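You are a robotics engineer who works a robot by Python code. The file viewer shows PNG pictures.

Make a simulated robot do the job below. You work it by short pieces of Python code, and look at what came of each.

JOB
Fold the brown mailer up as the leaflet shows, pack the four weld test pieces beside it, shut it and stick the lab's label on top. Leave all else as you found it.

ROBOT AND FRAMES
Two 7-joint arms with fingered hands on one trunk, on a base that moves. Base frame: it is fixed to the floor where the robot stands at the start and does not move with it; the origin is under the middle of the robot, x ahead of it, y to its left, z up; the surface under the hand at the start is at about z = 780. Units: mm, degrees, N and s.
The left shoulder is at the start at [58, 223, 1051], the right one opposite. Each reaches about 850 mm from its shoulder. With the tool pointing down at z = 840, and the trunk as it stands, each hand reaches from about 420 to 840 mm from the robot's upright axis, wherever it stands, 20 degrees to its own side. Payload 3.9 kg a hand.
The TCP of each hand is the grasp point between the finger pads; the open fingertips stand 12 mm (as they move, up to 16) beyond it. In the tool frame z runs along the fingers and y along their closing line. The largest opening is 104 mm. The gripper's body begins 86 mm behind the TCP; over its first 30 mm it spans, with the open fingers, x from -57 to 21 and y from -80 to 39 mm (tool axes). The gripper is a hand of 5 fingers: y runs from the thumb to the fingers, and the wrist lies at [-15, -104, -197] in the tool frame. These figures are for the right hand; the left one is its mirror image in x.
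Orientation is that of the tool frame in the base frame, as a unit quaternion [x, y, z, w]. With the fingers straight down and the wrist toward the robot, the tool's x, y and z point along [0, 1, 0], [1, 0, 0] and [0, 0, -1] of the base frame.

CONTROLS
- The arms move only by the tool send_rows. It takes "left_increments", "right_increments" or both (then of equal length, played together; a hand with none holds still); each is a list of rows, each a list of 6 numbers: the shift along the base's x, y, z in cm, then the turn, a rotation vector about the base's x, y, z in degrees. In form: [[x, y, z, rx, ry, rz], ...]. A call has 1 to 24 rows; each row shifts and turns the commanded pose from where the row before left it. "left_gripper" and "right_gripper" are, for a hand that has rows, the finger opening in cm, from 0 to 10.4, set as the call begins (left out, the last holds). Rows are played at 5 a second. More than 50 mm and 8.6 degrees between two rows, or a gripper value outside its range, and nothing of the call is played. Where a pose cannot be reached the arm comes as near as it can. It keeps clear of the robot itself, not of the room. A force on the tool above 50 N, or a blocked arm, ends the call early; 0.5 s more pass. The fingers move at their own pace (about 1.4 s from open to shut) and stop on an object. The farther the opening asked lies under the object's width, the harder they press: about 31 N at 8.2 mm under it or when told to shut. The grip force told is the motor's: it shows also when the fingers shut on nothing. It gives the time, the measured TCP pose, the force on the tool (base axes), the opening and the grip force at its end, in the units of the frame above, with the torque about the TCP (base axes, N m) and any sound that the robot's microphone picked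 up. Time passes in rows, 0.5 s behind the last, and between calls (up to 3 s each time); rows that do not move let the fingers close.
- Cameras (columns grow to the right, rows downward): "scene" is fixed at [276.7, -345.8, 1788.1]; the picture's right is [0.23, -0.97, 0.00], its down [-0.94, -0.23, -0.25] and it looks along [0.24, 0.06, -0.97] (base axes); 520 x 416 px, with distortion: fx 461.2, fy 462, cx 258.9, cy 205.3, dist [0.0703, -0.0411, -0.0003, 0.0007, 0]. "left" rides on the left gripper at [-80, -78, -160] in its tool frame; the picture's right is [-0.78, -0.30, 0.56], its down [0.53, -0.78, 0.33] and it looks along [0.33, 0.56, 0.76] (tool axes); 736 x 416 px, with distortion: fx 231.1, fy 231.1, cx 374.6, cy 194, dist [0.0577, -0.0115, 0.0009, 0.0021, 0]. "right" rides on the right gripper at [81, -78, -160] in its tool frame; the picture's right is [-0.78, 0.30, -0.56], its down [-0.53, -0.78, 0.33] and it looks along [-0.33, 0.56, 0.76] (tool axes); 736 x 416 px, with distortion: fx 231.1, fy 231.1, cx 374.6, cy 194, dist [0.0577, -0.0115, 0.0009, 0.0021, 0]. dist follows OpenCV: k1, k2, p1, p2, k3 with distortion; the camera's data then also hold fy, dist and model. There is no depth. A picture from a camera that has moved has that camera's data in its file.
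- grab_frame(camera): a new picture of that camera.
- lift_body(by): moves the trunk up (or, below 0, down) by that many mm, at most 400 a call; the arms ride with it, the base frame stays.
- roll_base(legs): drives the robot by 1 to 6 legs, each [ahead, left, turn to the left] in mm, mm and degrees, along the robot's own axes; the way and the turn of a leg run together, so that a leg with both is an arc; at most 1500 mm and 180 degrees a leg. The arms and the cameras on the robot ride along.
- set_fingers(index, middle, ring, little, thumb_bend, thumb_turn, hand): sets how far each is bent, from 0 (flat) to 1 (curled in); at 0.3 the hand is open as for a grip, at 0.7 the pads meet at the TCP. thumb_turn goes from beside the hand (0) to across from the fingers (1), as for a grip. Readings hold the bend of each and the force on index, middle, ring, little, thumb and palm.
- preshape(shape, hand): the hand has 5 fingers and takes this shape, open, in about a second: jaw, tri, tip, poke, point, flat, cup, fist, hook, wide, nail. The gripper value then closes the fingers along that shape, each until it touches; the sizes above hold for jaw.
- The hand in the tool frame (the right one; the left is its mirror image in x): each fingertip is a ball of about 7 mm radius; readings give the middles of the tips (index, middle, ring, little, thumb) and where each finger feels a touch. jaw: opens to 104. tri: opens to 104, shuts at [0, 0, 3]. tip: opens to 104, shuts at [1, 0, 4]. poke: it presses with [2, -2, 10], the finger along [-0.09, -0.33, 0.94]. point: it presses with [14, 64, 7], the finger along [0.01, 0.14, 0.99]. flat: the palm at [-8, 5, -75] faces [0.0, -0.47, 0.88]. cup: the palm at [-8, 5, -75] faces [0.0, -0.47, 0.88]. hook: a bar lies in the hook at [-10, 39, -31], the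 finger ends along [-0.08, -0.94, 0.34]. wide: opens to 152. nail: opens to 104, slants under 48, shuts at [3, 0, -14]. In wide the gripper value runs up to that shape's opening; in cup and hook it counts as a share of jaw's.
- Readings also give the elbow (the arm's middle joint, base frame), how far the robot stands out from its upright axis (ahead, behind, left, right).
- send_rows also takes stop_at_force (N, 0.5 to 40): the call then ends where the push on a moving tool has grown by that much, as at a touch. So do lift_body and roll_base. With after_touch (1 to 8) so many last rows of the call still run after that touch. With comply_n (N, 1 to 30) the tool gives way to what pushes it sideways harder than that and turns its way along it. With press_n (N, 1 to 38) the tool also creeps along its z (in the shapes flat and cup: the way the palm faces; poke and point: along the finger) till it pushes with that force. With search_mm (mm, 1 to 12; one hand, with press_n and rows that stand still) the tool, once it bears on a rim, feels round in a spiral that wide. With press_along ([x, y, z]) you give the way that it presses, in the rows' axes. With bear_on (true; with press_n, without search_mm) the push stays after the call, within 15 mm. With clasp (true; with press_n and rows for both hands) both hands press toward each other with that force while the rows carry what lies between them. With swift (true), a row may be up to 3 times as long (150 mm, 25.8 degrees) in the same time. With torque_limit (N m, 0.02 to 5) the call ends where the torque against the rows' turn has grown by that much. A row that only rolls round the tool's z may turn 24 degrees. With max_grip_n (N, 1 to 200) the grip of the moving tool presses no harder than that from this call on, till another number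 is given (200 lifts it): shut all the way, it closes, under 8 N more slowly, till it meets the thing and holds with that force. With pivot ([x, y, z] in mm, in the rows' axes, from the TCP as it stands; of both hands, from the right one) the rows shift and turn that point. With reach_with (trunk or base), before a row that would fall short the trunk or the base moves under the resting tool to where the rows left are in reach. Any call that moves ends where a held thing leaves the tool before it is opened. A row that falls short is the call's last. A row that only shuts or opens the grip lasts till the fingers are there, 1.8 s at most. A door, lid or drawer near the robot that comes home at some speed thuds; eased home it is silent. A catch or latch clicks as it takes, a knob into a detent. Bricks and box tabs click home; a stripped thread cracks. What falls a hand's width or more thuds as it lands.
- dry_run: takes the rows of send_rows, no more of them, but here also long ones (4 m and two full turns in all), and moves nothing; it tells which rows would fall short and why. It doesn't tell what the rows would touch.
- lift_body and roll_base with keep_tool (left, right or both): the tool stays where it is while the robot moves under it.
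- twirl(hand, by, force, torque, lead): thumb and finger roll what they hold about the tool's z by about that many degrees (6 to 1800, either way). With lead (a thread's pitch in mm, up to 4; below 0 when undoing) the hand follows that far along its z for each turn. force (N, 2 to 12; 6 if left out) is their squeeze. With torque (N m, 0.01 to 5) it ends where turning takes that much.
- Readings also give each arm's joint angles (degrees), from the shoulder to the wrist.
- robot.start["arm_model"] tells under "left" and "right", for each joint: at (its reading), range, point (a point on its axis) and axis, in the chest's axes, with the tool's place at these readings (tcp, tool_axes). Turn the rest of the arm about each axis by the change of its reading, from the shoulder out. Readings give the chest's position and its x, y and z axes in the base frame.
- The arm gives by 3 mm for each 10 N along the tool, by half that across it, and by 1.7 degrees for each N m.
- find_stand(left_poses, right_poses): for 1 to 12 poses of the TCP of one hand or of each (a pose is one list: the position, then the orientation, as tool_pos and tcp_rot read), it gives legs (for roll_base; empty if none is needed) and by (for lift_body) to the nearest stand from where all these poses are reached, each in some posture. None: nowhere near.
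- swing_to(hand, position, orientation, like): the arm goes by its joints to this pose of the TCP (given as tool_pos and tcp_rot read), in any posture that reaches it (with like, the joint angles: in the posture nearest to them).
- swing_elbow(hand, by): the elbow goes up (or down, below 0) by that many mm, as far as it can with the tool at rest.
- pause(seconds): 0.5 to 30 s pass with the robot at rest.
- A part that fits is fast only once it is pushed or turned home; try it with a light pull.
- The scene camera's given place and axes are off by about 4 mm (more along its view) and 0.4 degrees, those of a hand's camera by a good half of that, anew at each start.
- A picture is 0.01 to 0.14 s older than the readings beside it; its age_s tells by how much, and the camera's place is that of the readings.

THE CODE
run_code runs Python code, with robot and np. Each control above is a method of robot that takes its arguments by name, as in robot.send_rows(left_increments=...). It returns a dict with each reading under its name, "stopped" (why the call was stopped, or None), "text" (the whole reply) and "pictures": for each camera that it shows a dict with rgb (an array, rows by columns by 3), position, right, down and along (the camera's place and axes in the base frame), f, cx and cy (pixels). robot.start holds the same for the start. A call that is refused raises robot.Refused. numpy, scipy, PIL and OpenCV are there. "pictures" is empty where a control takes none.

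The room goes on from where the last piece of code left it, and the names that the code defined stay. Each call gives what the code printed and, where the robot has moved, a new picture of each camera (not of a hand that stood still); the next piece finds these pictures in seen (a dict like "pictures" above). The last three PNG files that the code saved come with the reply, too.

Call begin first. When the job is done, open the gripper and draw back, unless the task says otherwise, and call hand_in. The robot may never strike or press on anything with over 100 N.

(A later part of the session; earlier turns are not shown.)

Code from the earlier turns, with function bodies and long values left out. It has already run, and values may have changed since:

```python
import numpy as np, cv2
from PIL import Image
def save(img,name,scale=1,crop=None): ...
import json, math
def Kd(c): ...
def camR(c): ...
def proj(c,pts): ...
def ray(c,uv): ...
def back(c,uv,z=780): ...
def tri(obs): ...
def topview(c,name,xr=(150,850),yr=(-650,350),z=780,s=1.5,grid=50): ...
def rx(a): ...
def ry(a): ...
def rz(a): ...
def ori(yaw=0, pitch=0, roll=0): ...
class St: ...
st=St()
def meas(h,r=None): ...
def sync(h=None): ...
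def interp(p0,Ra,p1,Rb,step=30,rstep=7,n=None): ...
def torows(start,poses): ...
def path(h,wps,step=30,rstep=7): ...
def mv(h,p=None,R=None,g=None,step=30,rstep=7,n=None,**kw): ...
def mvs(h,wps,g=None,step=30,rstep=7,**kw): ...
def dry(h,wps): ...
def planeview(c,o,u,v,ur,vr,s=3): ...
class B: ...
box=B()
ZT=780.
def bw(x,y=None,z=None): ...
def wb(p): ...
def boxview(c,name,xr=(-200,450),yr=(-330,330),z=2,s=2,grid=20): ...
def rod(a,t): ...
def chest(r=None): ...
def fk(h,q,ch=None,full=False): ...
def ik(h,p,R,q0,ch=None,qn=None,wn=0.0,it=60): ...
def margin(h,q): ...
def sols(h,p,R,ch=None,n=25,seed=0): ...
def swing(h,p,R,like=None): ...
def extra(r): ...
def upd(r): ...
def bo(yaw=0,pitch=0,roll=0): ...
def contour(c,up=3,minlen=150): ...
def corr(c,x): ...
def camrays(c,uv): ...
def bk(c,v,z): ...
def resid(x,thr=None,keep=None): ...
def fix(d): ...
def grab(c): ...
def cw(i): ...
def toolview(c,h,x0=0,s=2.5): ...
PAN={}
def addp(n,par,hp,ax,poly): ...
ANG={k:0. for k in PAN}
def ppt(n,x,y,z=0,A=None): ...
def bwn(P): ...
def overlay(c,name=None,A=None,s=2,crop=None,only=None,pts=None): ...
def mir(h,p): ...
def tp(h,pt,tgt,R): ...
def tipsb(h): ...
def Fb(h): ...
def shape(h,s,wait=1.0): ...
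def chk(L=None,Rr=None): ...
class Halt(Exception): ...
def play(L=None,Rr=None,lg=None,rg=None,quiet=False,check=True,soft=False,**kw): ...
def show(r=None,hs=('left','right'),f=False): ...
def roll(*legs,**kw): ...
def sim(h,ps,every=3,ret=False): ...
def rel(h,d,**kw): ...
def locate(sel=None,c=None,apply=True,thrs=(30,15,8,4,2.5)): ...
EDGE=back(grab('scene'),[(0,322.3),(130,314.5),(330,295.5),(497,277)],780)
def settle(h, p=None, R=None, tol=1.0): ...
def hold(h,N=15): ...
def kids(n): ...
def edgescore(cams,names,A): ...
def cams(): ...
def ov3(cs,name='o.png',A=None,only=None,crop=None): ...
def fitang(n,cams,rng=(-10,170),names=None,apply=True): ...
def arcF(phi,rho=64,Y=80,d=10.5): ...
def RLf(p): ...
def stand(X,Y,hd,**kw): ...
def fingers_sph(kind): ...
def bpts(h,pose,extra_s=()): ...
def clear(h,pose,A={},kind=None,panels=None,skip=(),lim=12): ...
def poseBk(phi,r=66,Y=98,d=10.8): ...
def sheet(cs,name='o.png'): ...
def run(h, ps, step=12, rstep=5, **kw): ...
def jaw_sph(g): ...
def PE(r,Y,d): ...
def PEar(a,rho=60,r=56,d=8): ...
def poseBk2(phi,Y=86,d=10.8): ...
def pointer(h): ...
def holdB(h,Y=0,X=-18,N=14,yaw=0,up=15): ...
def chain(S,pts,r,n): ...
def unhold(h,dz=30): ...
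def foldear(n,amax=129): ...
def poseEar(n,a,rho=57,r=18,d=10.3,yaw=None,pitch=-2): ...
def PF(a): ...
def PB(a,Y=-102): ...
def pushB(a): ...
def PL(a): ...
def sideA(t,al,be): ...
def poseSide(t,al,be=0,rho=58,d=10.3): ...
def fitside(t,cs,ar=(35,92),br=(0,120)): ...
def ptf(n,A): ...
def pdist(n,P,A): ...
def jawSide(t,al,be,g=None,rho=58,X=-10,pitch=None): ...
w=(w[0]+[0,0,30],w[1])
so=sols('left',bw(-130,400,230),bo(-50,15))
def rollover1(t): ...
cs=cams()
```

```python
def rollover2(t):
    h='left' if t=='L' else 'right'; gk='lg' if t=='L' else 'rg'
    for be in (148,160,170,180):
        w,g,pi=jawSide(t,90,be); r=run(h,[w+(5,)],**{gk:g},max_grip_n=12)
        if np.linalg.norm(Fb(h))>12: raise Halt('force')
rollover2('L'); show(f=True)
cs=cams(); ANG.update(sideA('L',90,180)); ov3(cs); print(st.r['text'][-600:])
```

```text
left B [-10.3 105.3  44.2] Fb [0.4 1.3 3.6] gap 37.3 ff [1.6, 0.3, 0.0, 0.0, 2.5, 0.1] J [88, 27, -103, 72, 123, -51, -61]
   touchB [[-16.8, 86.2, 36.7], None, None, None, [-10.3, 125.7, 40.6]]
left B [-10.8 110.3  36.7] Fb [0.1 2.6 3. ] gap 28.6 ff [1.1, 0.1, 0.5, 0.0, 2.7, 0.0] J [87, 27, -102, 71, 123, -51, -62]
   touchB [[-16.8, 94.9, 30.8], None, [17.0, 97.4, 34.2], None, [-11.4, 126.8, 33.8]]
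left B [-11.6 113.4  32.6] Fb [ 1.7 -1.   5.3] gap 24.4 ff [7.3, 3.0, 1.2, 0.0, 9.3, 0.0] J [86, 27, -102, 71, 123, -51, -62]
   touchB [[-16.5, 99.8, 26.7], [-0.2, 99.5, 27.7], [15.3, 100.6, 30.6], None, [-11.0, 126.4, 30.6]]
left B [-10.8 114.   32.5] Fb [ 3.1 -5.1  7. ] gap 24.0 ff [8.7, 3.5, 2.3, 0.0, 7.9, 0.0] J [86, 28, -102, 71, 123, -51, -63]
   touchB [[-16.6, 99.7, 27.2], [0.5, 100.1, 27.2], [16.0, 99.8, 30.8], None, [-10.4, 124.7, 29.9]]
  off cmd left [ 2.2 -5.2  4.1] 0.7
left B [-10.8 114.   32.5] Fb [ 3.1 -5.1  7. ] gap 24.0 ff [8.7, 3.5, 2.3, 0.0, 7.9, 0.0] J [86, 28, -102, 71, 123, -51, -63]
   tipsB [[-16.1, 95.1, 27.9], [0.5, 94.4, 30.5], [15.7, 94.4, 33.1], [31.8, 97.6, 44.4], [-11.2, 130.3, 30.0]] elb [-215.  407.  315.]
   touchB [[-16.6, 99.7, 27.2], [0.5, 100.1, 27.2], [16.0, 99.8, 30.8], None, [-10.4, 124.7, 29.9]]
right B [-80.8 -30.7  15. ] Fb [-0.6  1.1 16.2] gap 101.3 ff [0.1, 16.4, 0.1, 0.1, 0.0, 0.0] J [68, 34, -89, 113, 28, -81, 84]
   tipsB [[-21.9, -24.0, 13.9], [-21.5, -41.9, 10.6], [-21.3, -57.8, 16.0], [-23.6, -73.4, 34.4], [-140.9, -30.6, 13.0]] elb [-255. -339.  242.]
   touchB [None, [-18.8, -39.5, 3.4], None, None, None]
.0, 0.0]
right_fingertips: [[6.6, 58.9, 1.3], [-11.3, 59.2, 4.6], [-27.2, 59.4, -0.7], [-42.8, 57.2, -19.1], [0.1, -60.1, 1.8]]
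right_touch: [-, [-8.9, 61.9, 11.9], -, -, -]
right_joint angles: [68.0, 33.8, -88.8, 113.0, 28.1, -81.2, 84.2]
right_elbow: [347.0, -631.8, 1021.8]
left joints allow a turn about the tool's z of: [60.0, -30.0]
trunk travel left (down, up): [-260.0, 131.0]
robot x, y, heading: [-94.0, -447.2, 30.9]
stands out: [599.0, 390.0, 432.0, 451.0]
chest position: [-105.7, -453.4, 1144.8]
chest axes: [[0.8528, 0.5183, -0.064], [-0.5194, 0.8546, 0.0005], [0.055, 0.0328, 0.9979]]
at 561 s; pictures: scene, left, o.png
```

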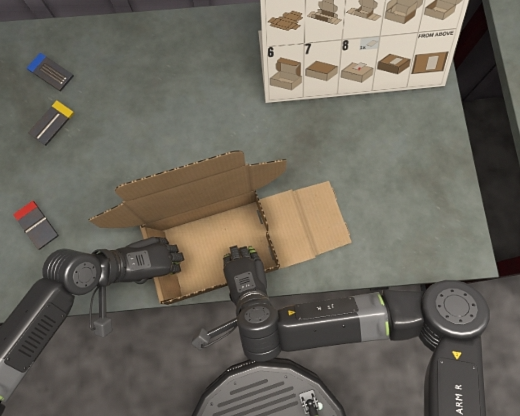

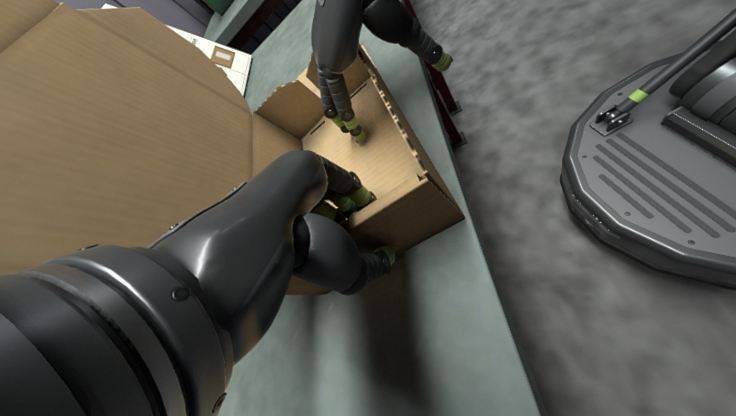

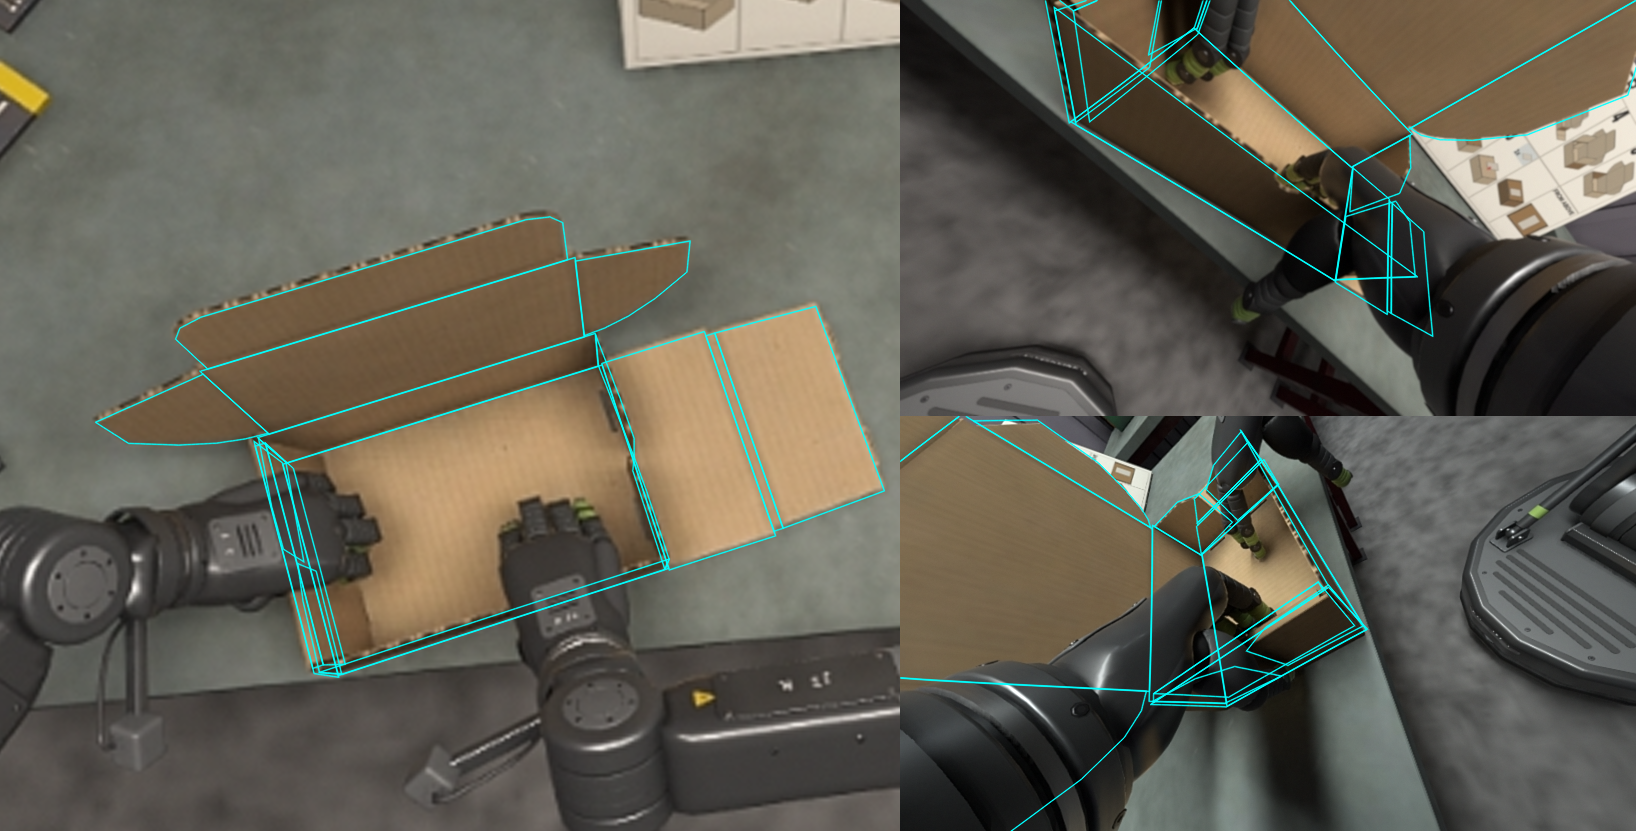

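```python
a=cv2.resize(cs[0]['rgb'][215:315,125:205],None,fx=8,fy=8,interpolation=cv2.INTER_CUBIC)
b=cv2.resize(cs[1]['rgb'][0:160,140:400],None,fx=4,fy=4,interpolation=cv2.INTER_CUBIC)
b=(255*(b/255.)**0.7).astype(np.uint8)
c=cv2.resize(cs[2]['rgb'][120:320,230:490],None,fx=4,fy=4,interpolation=cv2.INTER_CUBIC)
Image.fromarray(a).save('a.png');Image.fromarray(b).save('b.png');Image.fromarray(c).save('c.png')
print([l for l in st.r['text'].split('\n') if 'left' in l])
```

```text
['left_tool_pos: [323.0, -118.2, 812.5]', 'left_tcp_rot: [0.963, 0.268, 0.001, 0.006]', 'left_force: [5.3, -2.8, 7.0]', 'left_ft_torque: [-0.06, -0.06, 0.0]', 'left_finger_gap: 24.0', 'left_gripper_force: 12.5', 'left_shape: jaw', 'left_bend: [0.61, 0.61, 0.62, 0.64, 0.61, 1.0]', 'left_finger forces: [8.7, 3.5, 2.3, 0.0, 7.9, 0.0]', 'left_fingertips: [[-5.3, 18.8, 4.8], [11.3, 19.6, 2.2], [26.5, 19.6, -0.4], [42.6, 16.6, -11.8], [-0.4, -16.4, 2.3]]', 'left_touch: [[-5.8, 14.2, 5.5], [11.3, 13.8, 5.5], [26.8, 14.2, 1.8], -, [0.4, -10.8, 2.5]]', 'left_joint angles: [85.9, 27.8, -101.8, 71.1, 123.1, -50.6, -62.8]', 'left_elbow: [-2.8, 27.3, 1095.4]', "left joints allow a turn about the tool's z of: [60.0, -30.0]", 'trunk travel left (down, up): [-260.0, 131.0]']
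at 561 s; pictures: a.png, b.png, c.png
```

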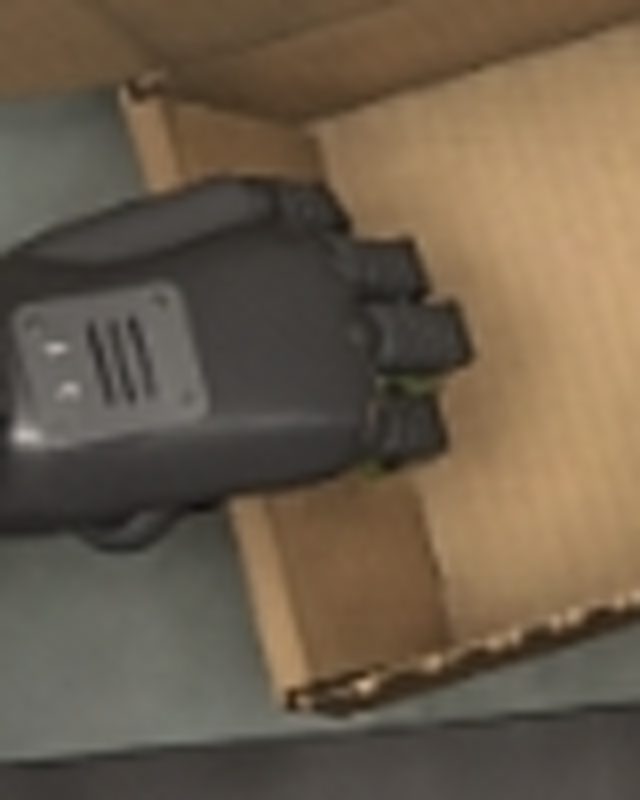

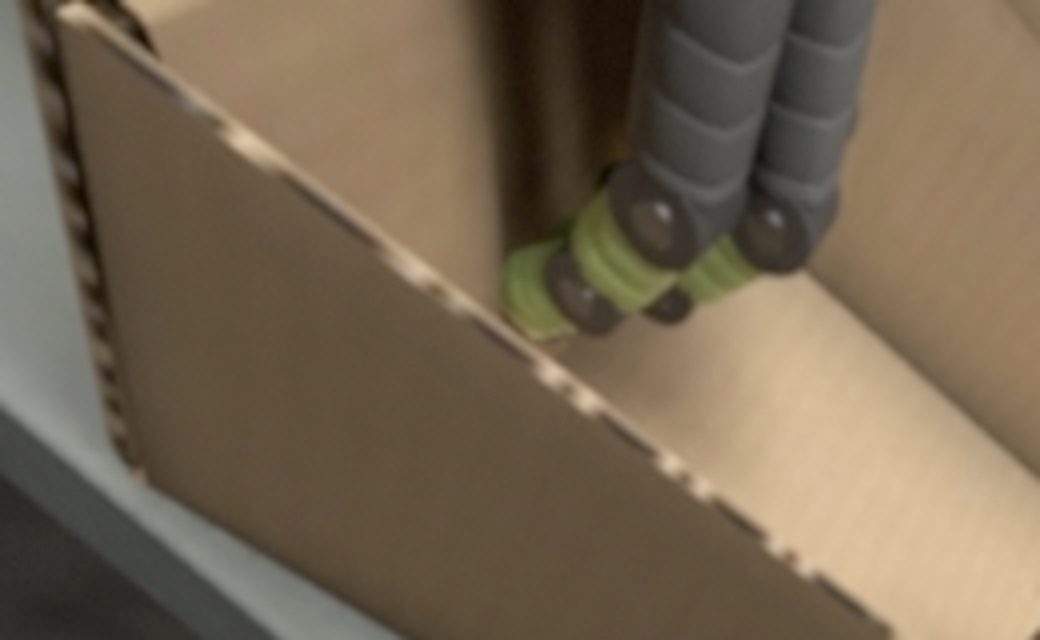

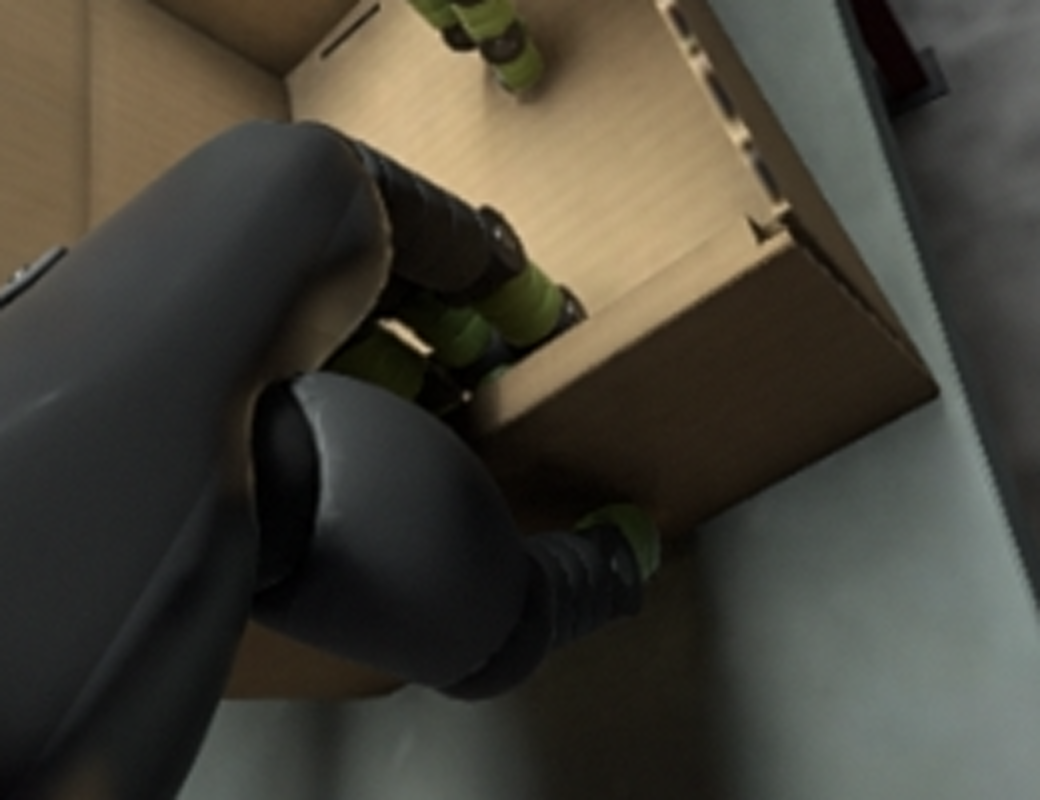

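```python
R=st.cmd['left'][1]
run('left',[(bw(-11,116.5,34),R,3)])
r=run('left',[(bw(-11,118.5,34),R,6)],lg=0,max_grip_n=28); show(f=True); print(r['left_gripper_force'])
print([l for l in r['text'].split('\n') if not l.startswith(('left','right'))])
```

```text
left B [-11.3 115.   34.2] Fb [ 2.3 -2.2  1.7] gap 23.4 ff [6.7, 2.5, 1.5, 0.0, 7.6, 0.0] J [87, 27, -104, 71, 124, -50, -63]
   touchB [[-16.1, 101.1, 28.9], [-0.2, 100.9, 29.5], [15.8, 102.2, 32.7], None, [-11.5, 127.8, 32.5]]
  | heard: click, click
left B [-10.9 120.7  32.6] Fb [1.4 4.9 0.3] gap 11.6 ff [12.0, 4.5, 0.2, 0.4, 21.5, 0.1] J [87, 28, -104, 71, 124, -50, -63]
   touchB [[-17.1, 115.8, 29.9], [-0.2, 115.8, 30.1], None, [32.1, 115.6, 44.3], [-10.8, 124.4, 32.0]]
SOUND heard click, click
left B [-10.9 120.7  32.6] Fb [1.4 4.9 0.3] gap 11.6 ff [12.0, 4.5, 0.2, 0.4, 21.5, 0.1] J [87, 28, -104, 71, 124, -50, -63]
   tipsB [[-18.1, 111.7, 29.5], [-1.3, 110.4, 30.5], [17.4, 109.1, 34.9], [32.6, 109.6, 44.3], [-11.3, 129.9, 31.7]] elb [-220.  411.  323.]
   touchB [[-17.1, 115.8, 29.9], [-0.2, 115.8, 30.1], None, [32.1, 115.6, 44.3], [-10.8, 124.4, 32.0]]
right B [-78.5 -31.1  13.8] Fb [-2.1 -1.  16.8] gap 101.3 ff [0.0, 16.6, 0.0, 0.0, 0.0, 0.0] J [68, 34, -89, 113, 28, -81, 84]
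   tipsB [[-19.6, -24.6, 12.8], [-19.8, -42.6, 10.1], [-19.2, -58.4, 15.0], [-21.5, -73.8, 33.5], [-138.6, -30.9, 11.7]] elb [-254. -336.  240.]
   touchB [None, [-16.8, -39.7, 1.7], None, None, None]
SOUND heard click, click
28.0
['clock: 563.6', 'trunk travel left (down, up): [-260.0, 131.0]', 'robot x, y, heading: [-94.0, -447.1, 30.9]', 'stands out: [600.0, 389.0, 434.0, 449.0]', 'chest position: [-108.2, -452.0, 1145.7]', 'chest axes: [[0.8527, 0.5185, -0.0633], [-0.5196, 0.8544, -0.0007], [0.0537, 0.0335, 0.998]]', 'heard: click, click']
at 564 s; pictures: scene, left
```

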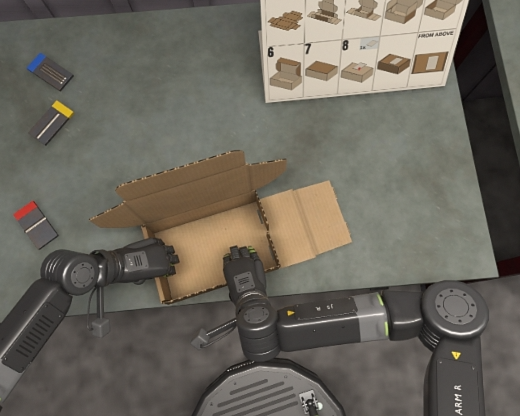

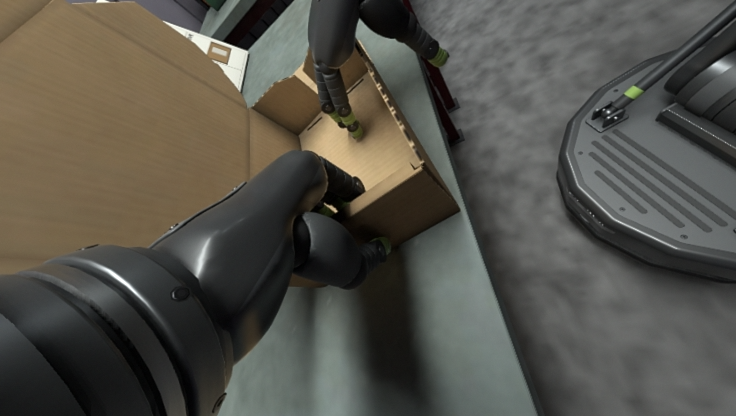

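```python
run('left',[(bw(-10,119.5,33),R,6)],lg=45,max_grip_n=200)
unhold('right',120)
run('right',[(bw(-120,-200,180),bo(15,0))],step=25,quiet=True)
cs=cams(); ov3(cs)
```

```text
| heard: click, click
left B [-11.3 117.8  31.7] Fb [-0.6  0.8  0.7] gap 44.7 ff [0.0, 0.0, 0.1, 0.0, 0.0, 0.0] J [86, 28, -103, 71, 124, -50, -63]
SOUND heard click, click
  off cmd right [ 0.8 -3.1 -9.6] 2.3
at 574 s; pictures: scene, right, left, o.png
```

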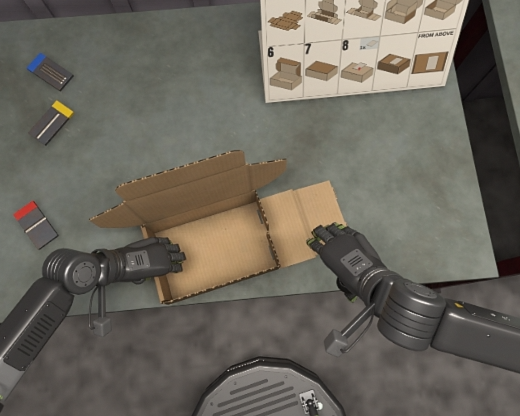

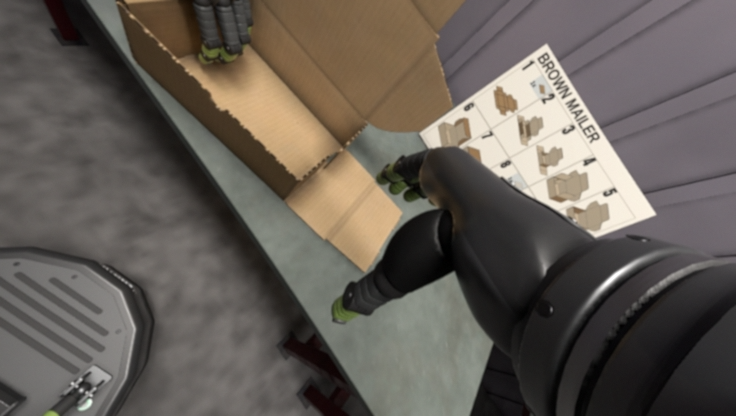

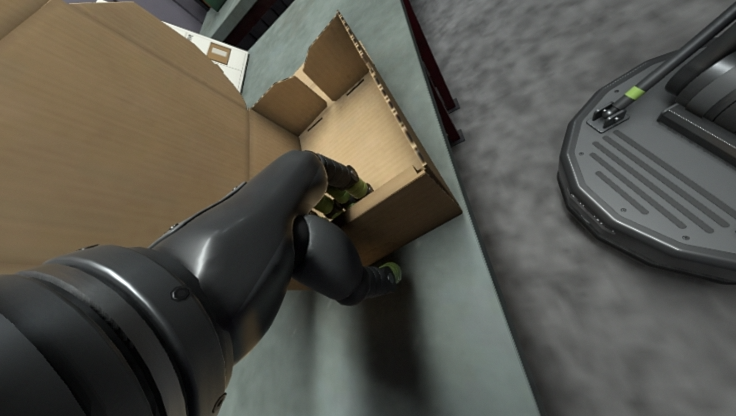

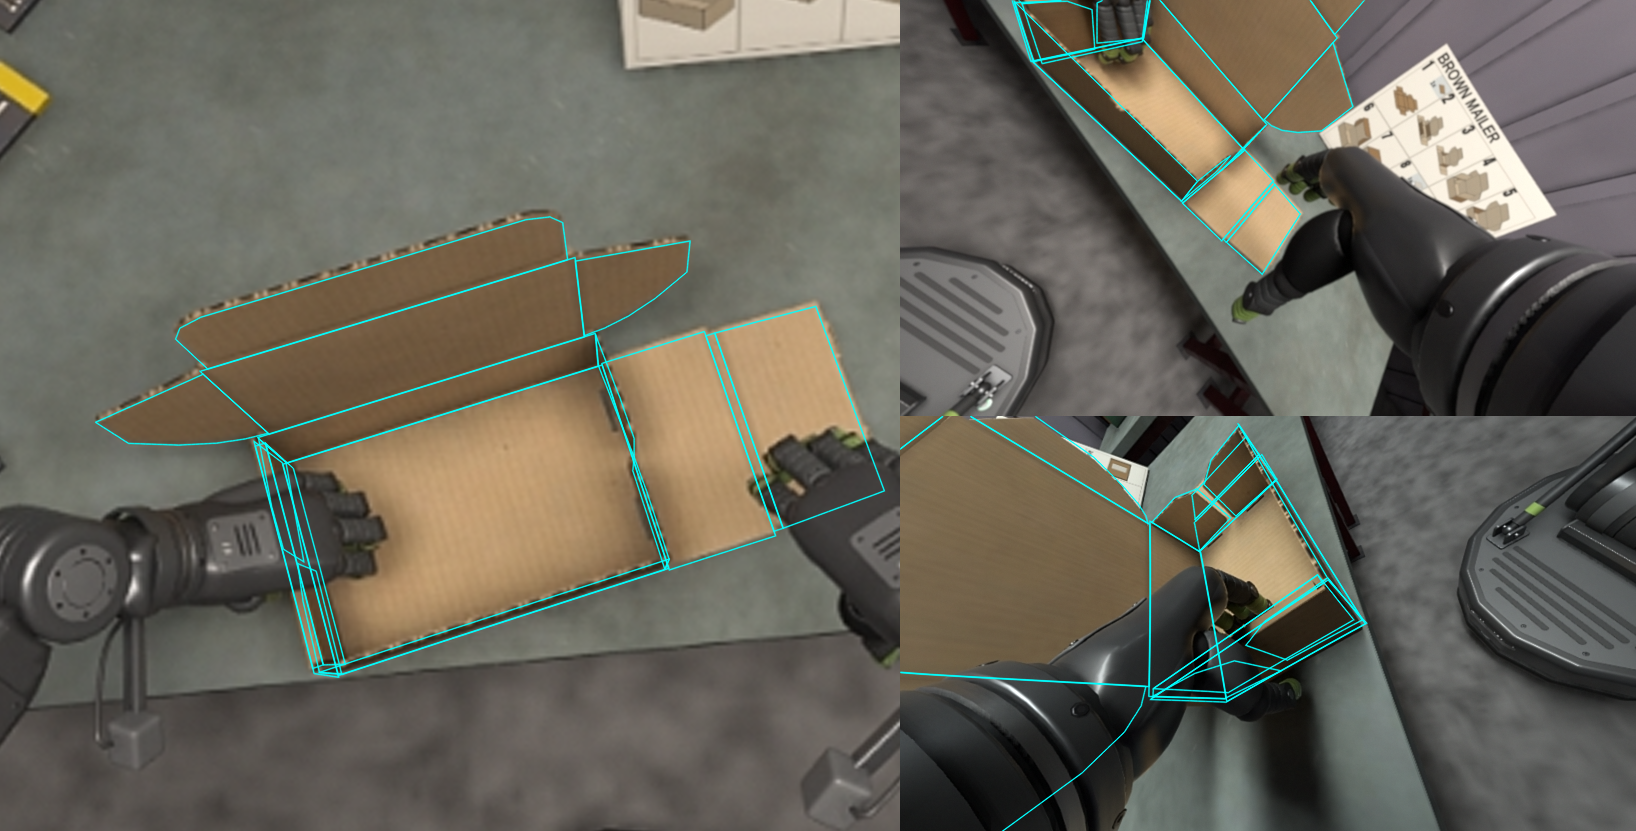

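```python
run('left',[(bw(-10,119.5,125),R),(bw(-30,220,150),R)],step=12,quiet=True)
run('right',[(bw(-20,-40,130),bo(45,0))],step=25,quiet=True); upd(robot.pause(seconds=0.5))
cs=cams(); ov3(cs); save(cs[1]['rgb'],'r.png',4,(120,0,460,200))
```

```text
off cmd right [-3.9  2.2  2.5] 0.4
at 581 s; pictures: scene, right, left, o.png, r.png
```

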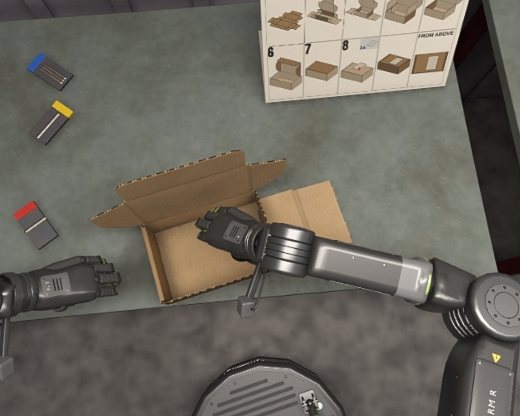

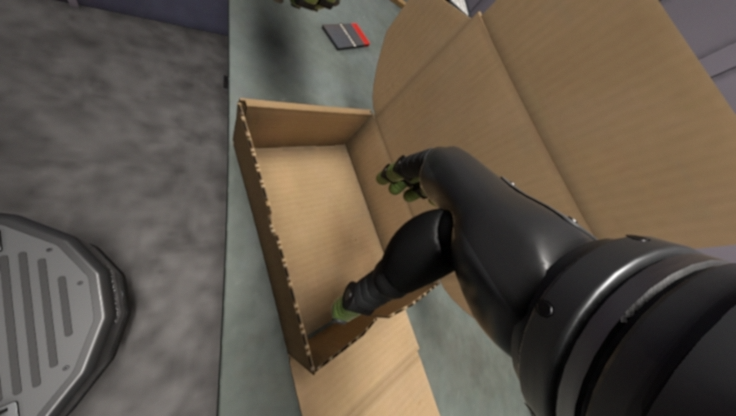

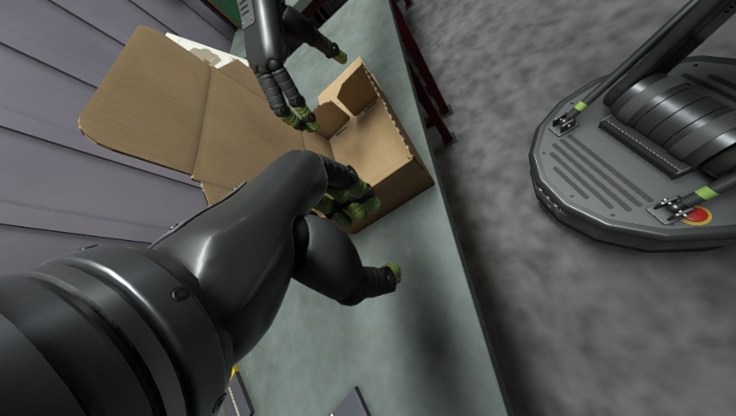

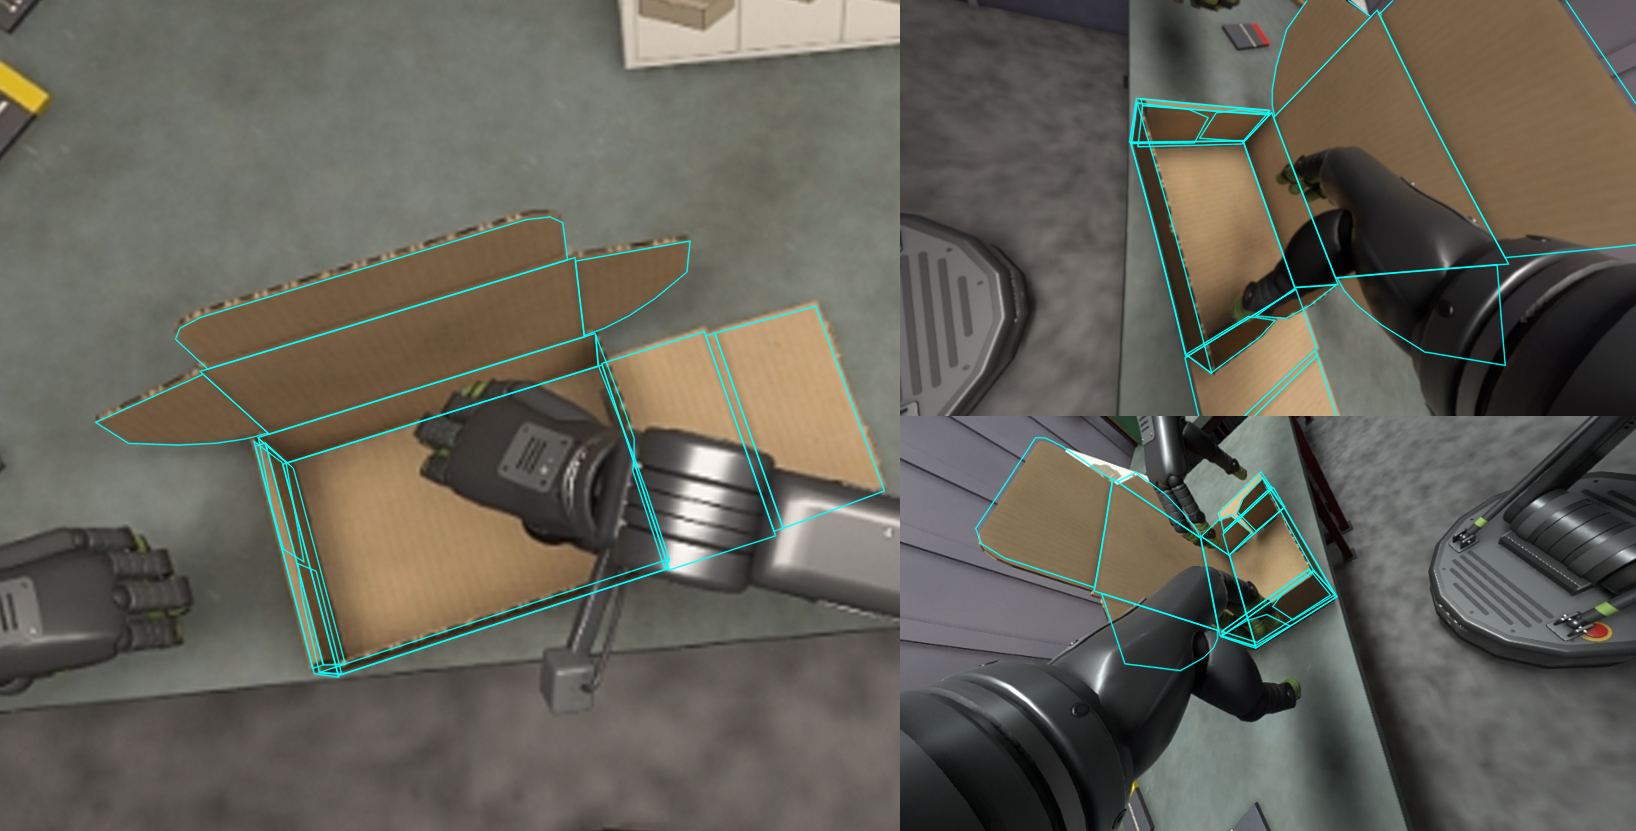

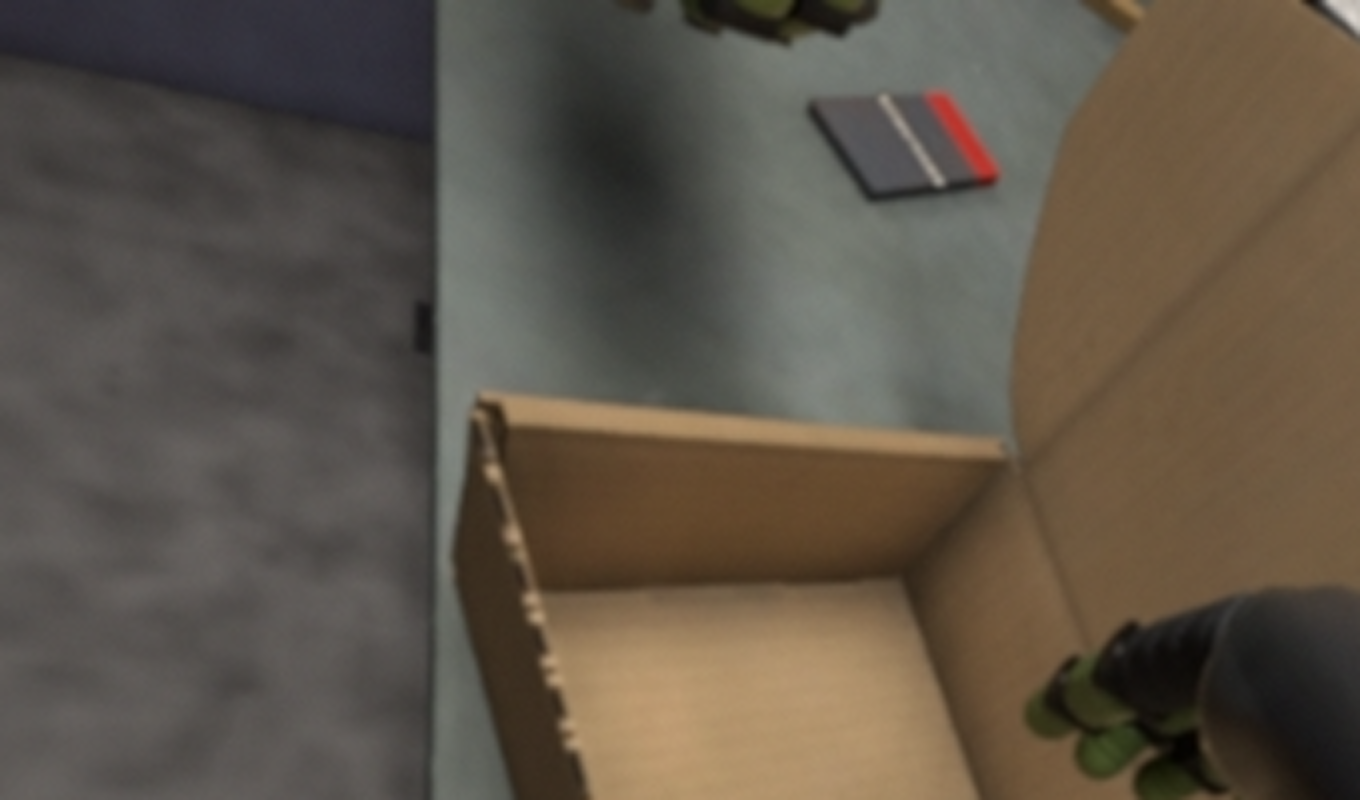

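```python
run('right',[(bw(-60,-130,170),bo(30,0)),(bw(-140,-330,200),bo(15,0))],step=25,quiet=True)
R=bo(-90,0)
run('left',[(bw(-10,120.5,125),R)],step=20,quiet=True,lg=40); settle('left')
run('left',[(bw(-10,120.5,64),R)],step=8,quiet=True)
r=run('left',[(None,None,8)],lg=0,max_grip_n=12)
piv=st.cmd['left'][0].copy(); dth=-18.5
r=run('left',[(piv+rz(box.th)@[0,0,0],rz(dth)@R)],rstep=1.5)
box.c=(piv+rz(dth)@(box.c+[0,0,ZT]-piv))*[1,1,0]; box.th+=dth
locate(lambda x,y:(x>-78)&(x<78)&(y<-125)); print(np.round(wb(EDGE),1))
cs=cams(); ov3(cs)
```

```text
left B [-10.8 119.1  63.5] Fb [ 0.9 -0.7  1.4] gap 2.7 ff [7.1, 3.8, 0.0, 1.6, 11.9, 0.0] J [90, 30, -102, 74, 123, -53, -60]
   touchB [[-17.1, 117.2, 60.0], [0.6, 117.9, 59.7], None, [32.3, 119.0, 74.8], [-10.9, 127.6, 60.5]]
left B [-11.3 119.5  64.2] Fb [ 0.5 -0.3  2.3] gap 1.7 ff [11.4, 1.8, 0.0, 0.0, 12.5, 0.0] J [88, 24, -98, 63, 128, -68, -80]
   touchB [[-18.3, 117.2, 59.4], [-2.8, 117.6, 59.5], None, None, [-9.1, 127.8, 61.3]]
locate [ 233.92 -294.94   37.52] inl 0.27 rms 0.89 shift [-134.   -39.1] 24.99
[[ 224.1  435.     0. ]
 [ 126.8  185.3    0. ]
 [ -11.2 -216.6    0. ]
 [-118.3 -554.7    0. ]]
at 597 s; pictures: scene, right, left, o.png
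```

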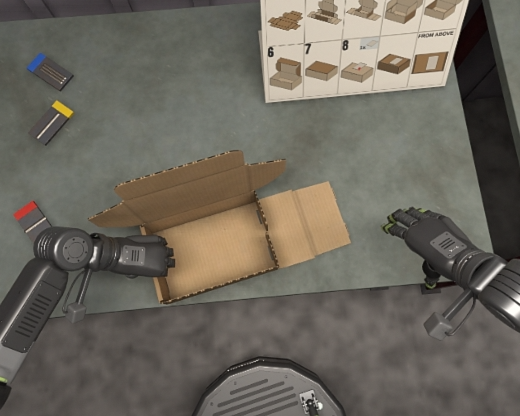

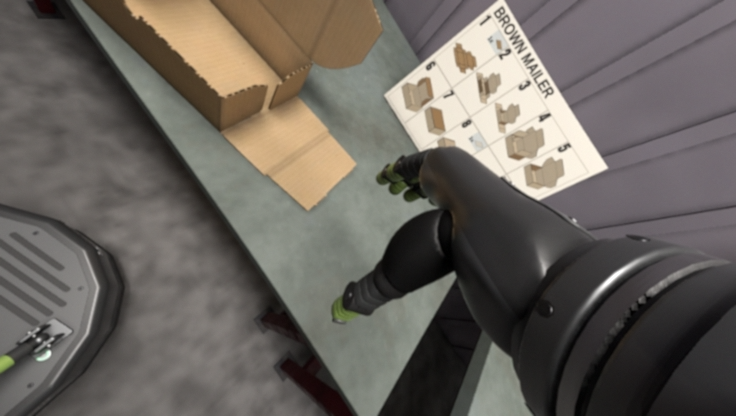

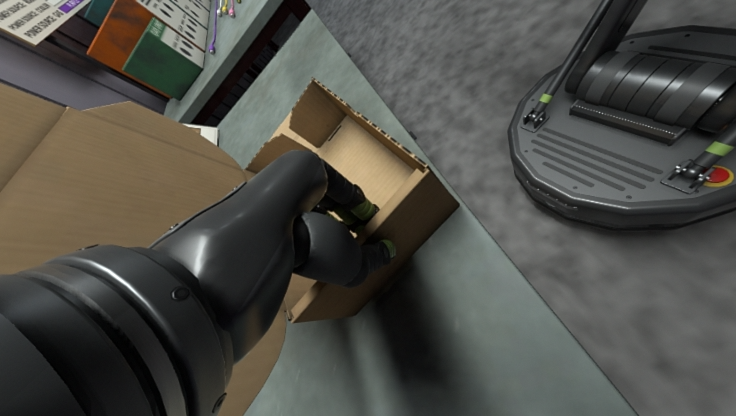

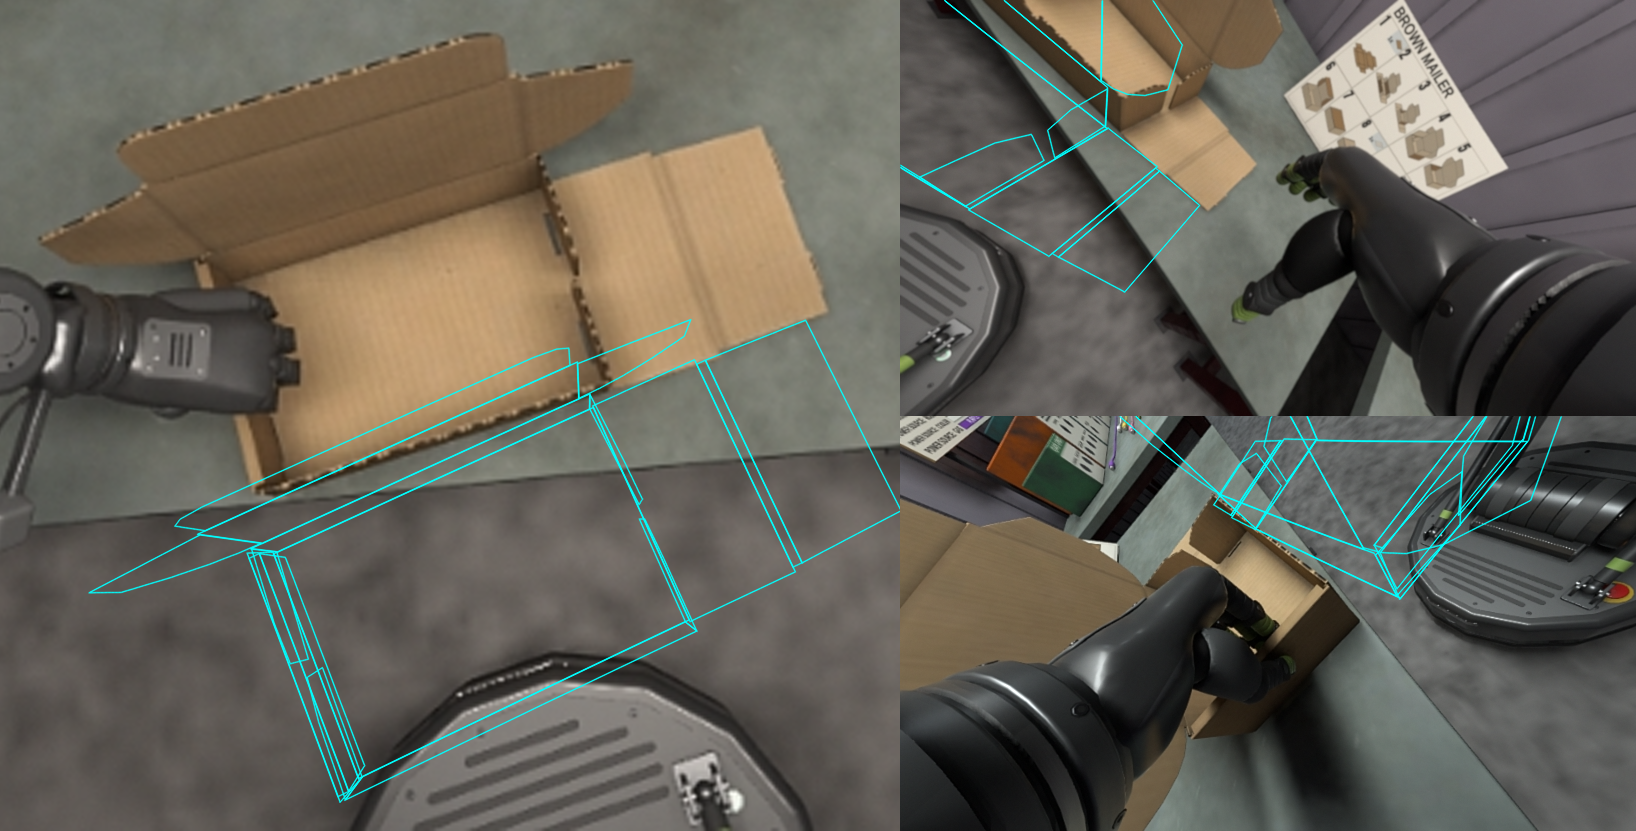

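```python
box.c=np.array([391.5,-210.0,0]); box.th=31.2
run('left',[(piv+[0,0,1],R)],rstep=3)
locate(lambda x,y:(x>-78)&(x<78)&(y<-135),thrs=(8,4,2.5))
run('right',[(bw(-110,-150,170),bo(10,0)),(bw(-79.5,-55,120),bo(0,0))],step=25,quiet=True,rg=45); settle('right')
run('right',[(bw(-79.5,-55,45),bo(0,0))],step=8,quiet=True)
r=run('right',[(None,None,8)],rg=0,max_grip_n=8)
cs=cams(); ov3(cs)
```

```text
left B [-11.6 119.8  64.2] Fb [ 0.2 -0.   3.2] gap 0.6 ff [6.6, 2.5, 3.0, 1.1, 12.8, 0.0] J [91, 30, -102, 74, 124, -53, -60]
   touchB [[-16.3, 118.7, 59.0], [-0.2, 118.9, 58.9], [15.1, 118.6, 64.5], [31.0, 118.9, 76.0], [-9.9, 128.9, 61.3]]
locate [ 392.15 -207.28   30.09] inl 1.0 rms 0.3 shift [2. 2.] -1.11
right B [-79.9 -55.4  45.7] Fb [ 1.8  0.3 -0.4] gap 4.4 ff [3.2, 1.2, 0.0, 2.1, 5.5, 0.0] J [70, 38, -84, 118, 32, -85, 82]
   touchB [[-75.1, -49.0, 42.1], [-74.6, -66.4, 41.7], None, [-73.4, -97.9, 57.9], [-77.7, -54.2, 43.9]]
at 610 s; pictures: scene, right, left, o.png
```

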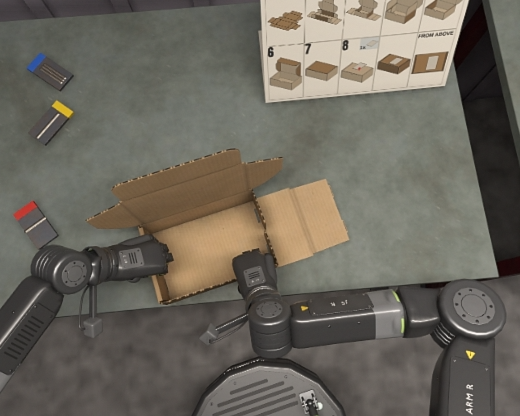

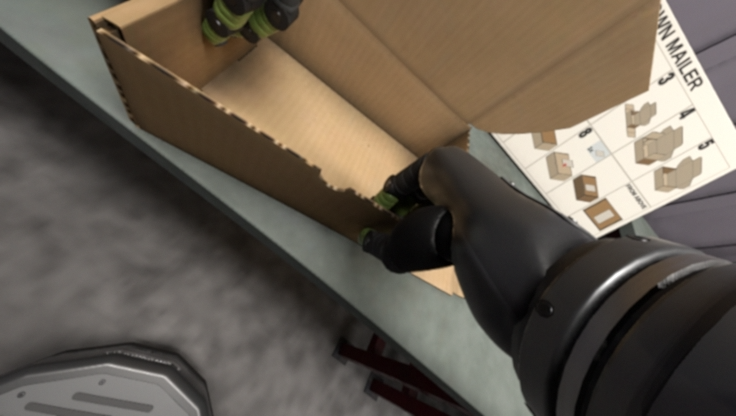

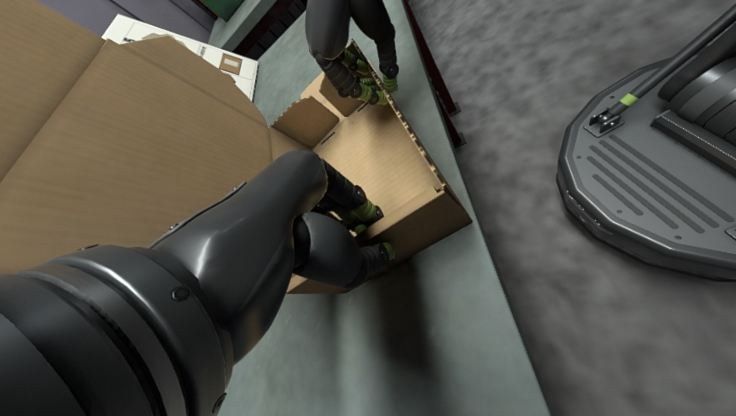

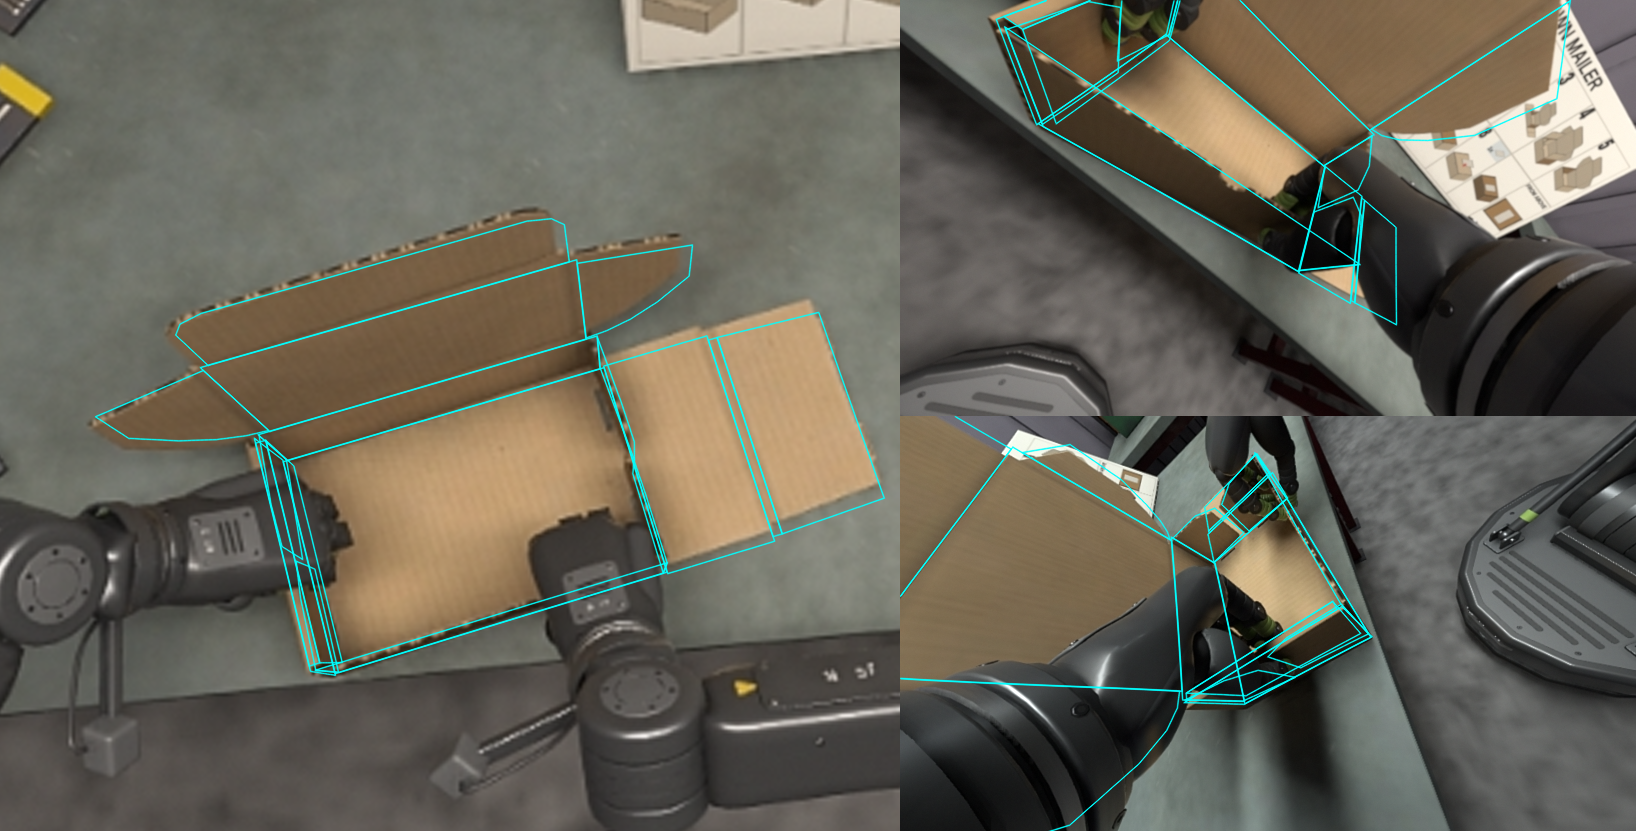

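```python
def turnbox(dth,piv,shift=(0,0,0),n=14,hs=('left','right')):
    seq={h:[(piv+rz(dth*k/n)@(st.cmd[h][0]-piv)+np.array(shift)*k/n,rz(dth*k/n)@st.cmd[h][1]) for k in range(1,n+1)] for h in hs}
    r=play(L=seq.get('left'),Rr=seq.get('right'))
    box.c=(piv+rz(dth)@(box.c+[0,0,ZT]-piv)+np.array(shift))*[1,1,0]; box.th+=dth
box.th=31.5
turnbox(-19.5,st.cmd['left'][0].copy(),(0,0,1))
play(L=[st.cmd['left']]*6,Rr=[st.cmd['right']]*6,lg=45,rg=45,max_grip_n=200,soft=True)
play(L=path('left',[(st.cmd['left'][0]+[0,0,70],)],10),Rr=path('right',[(st.cmd['right'][0]+[0,0,85],)],10),quiet=True)
locate(lambda x,y:(x>-78)&(x<78)&(y<-135),thrs=(15,8,4,2.5)); print(np.round(wb(EDGE),1))
cs=cams(); ov3(cs)
```

```text
left B [-11.5 118.   66.7] Fb [-1.9 -1.4 -1.2] gap 1.8 ff [5.8, 2.4, 1.4, 4.2, 12.5, 0.0] J [89, 23, -98, 63, 128, -69, -81]
   touchB [[-17.9, 118.9, 62.6], [-1.6, 113.0, 61.8], [13.6, 108.6, 67.2], [29.0, 103.7, 79.2], [-9.7, 126.9, 63.4]]
right B [-133.9  -21.1   46.3] Fb [1.1 0.  0.3] gap 2.3 ff [3.1, 1.1, 0.1, 3.2, 6.4, 0.0] J [66, 26, -84, 121, 29, -109, 104]
   touchB [[-127.7, -17.8, 42.8], [-132.6, -33.7, 41.7], None, [-143.5, -63.3, 58.0], [-132.6, -20.2, 45.0]]
left B [-11.  118.4  66.9] Fb [-0.5 -0.5  0.4] gap 44.3 ff [0.0, 0.0, 0.0, 0.0, 0.0, 0.0] J [89, 24, -98, 63, 128, -69, -81]
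right B [-80.1 -53.9  46.1] Fb [ 0.2  0.2 -1.3] gap 45.7 ff [0.0, 0.1, 0.0, 0.0, 0.0, 0.0] J [66, 26, -84, 121, 29, -109, 105]
locate [ 360.15 -223.94   11.99] inl 0.73 rms 0.49 shift [4.2 1. ] -0.01
[[-123.5  445.9    0. ]
 [-103.6  178.6    0. ]
 [ -55.  -243.5    0. ]
 [  -5.9 -594.7    0. ]]
at 618 s; pictures: scene, right, left, o.png
```

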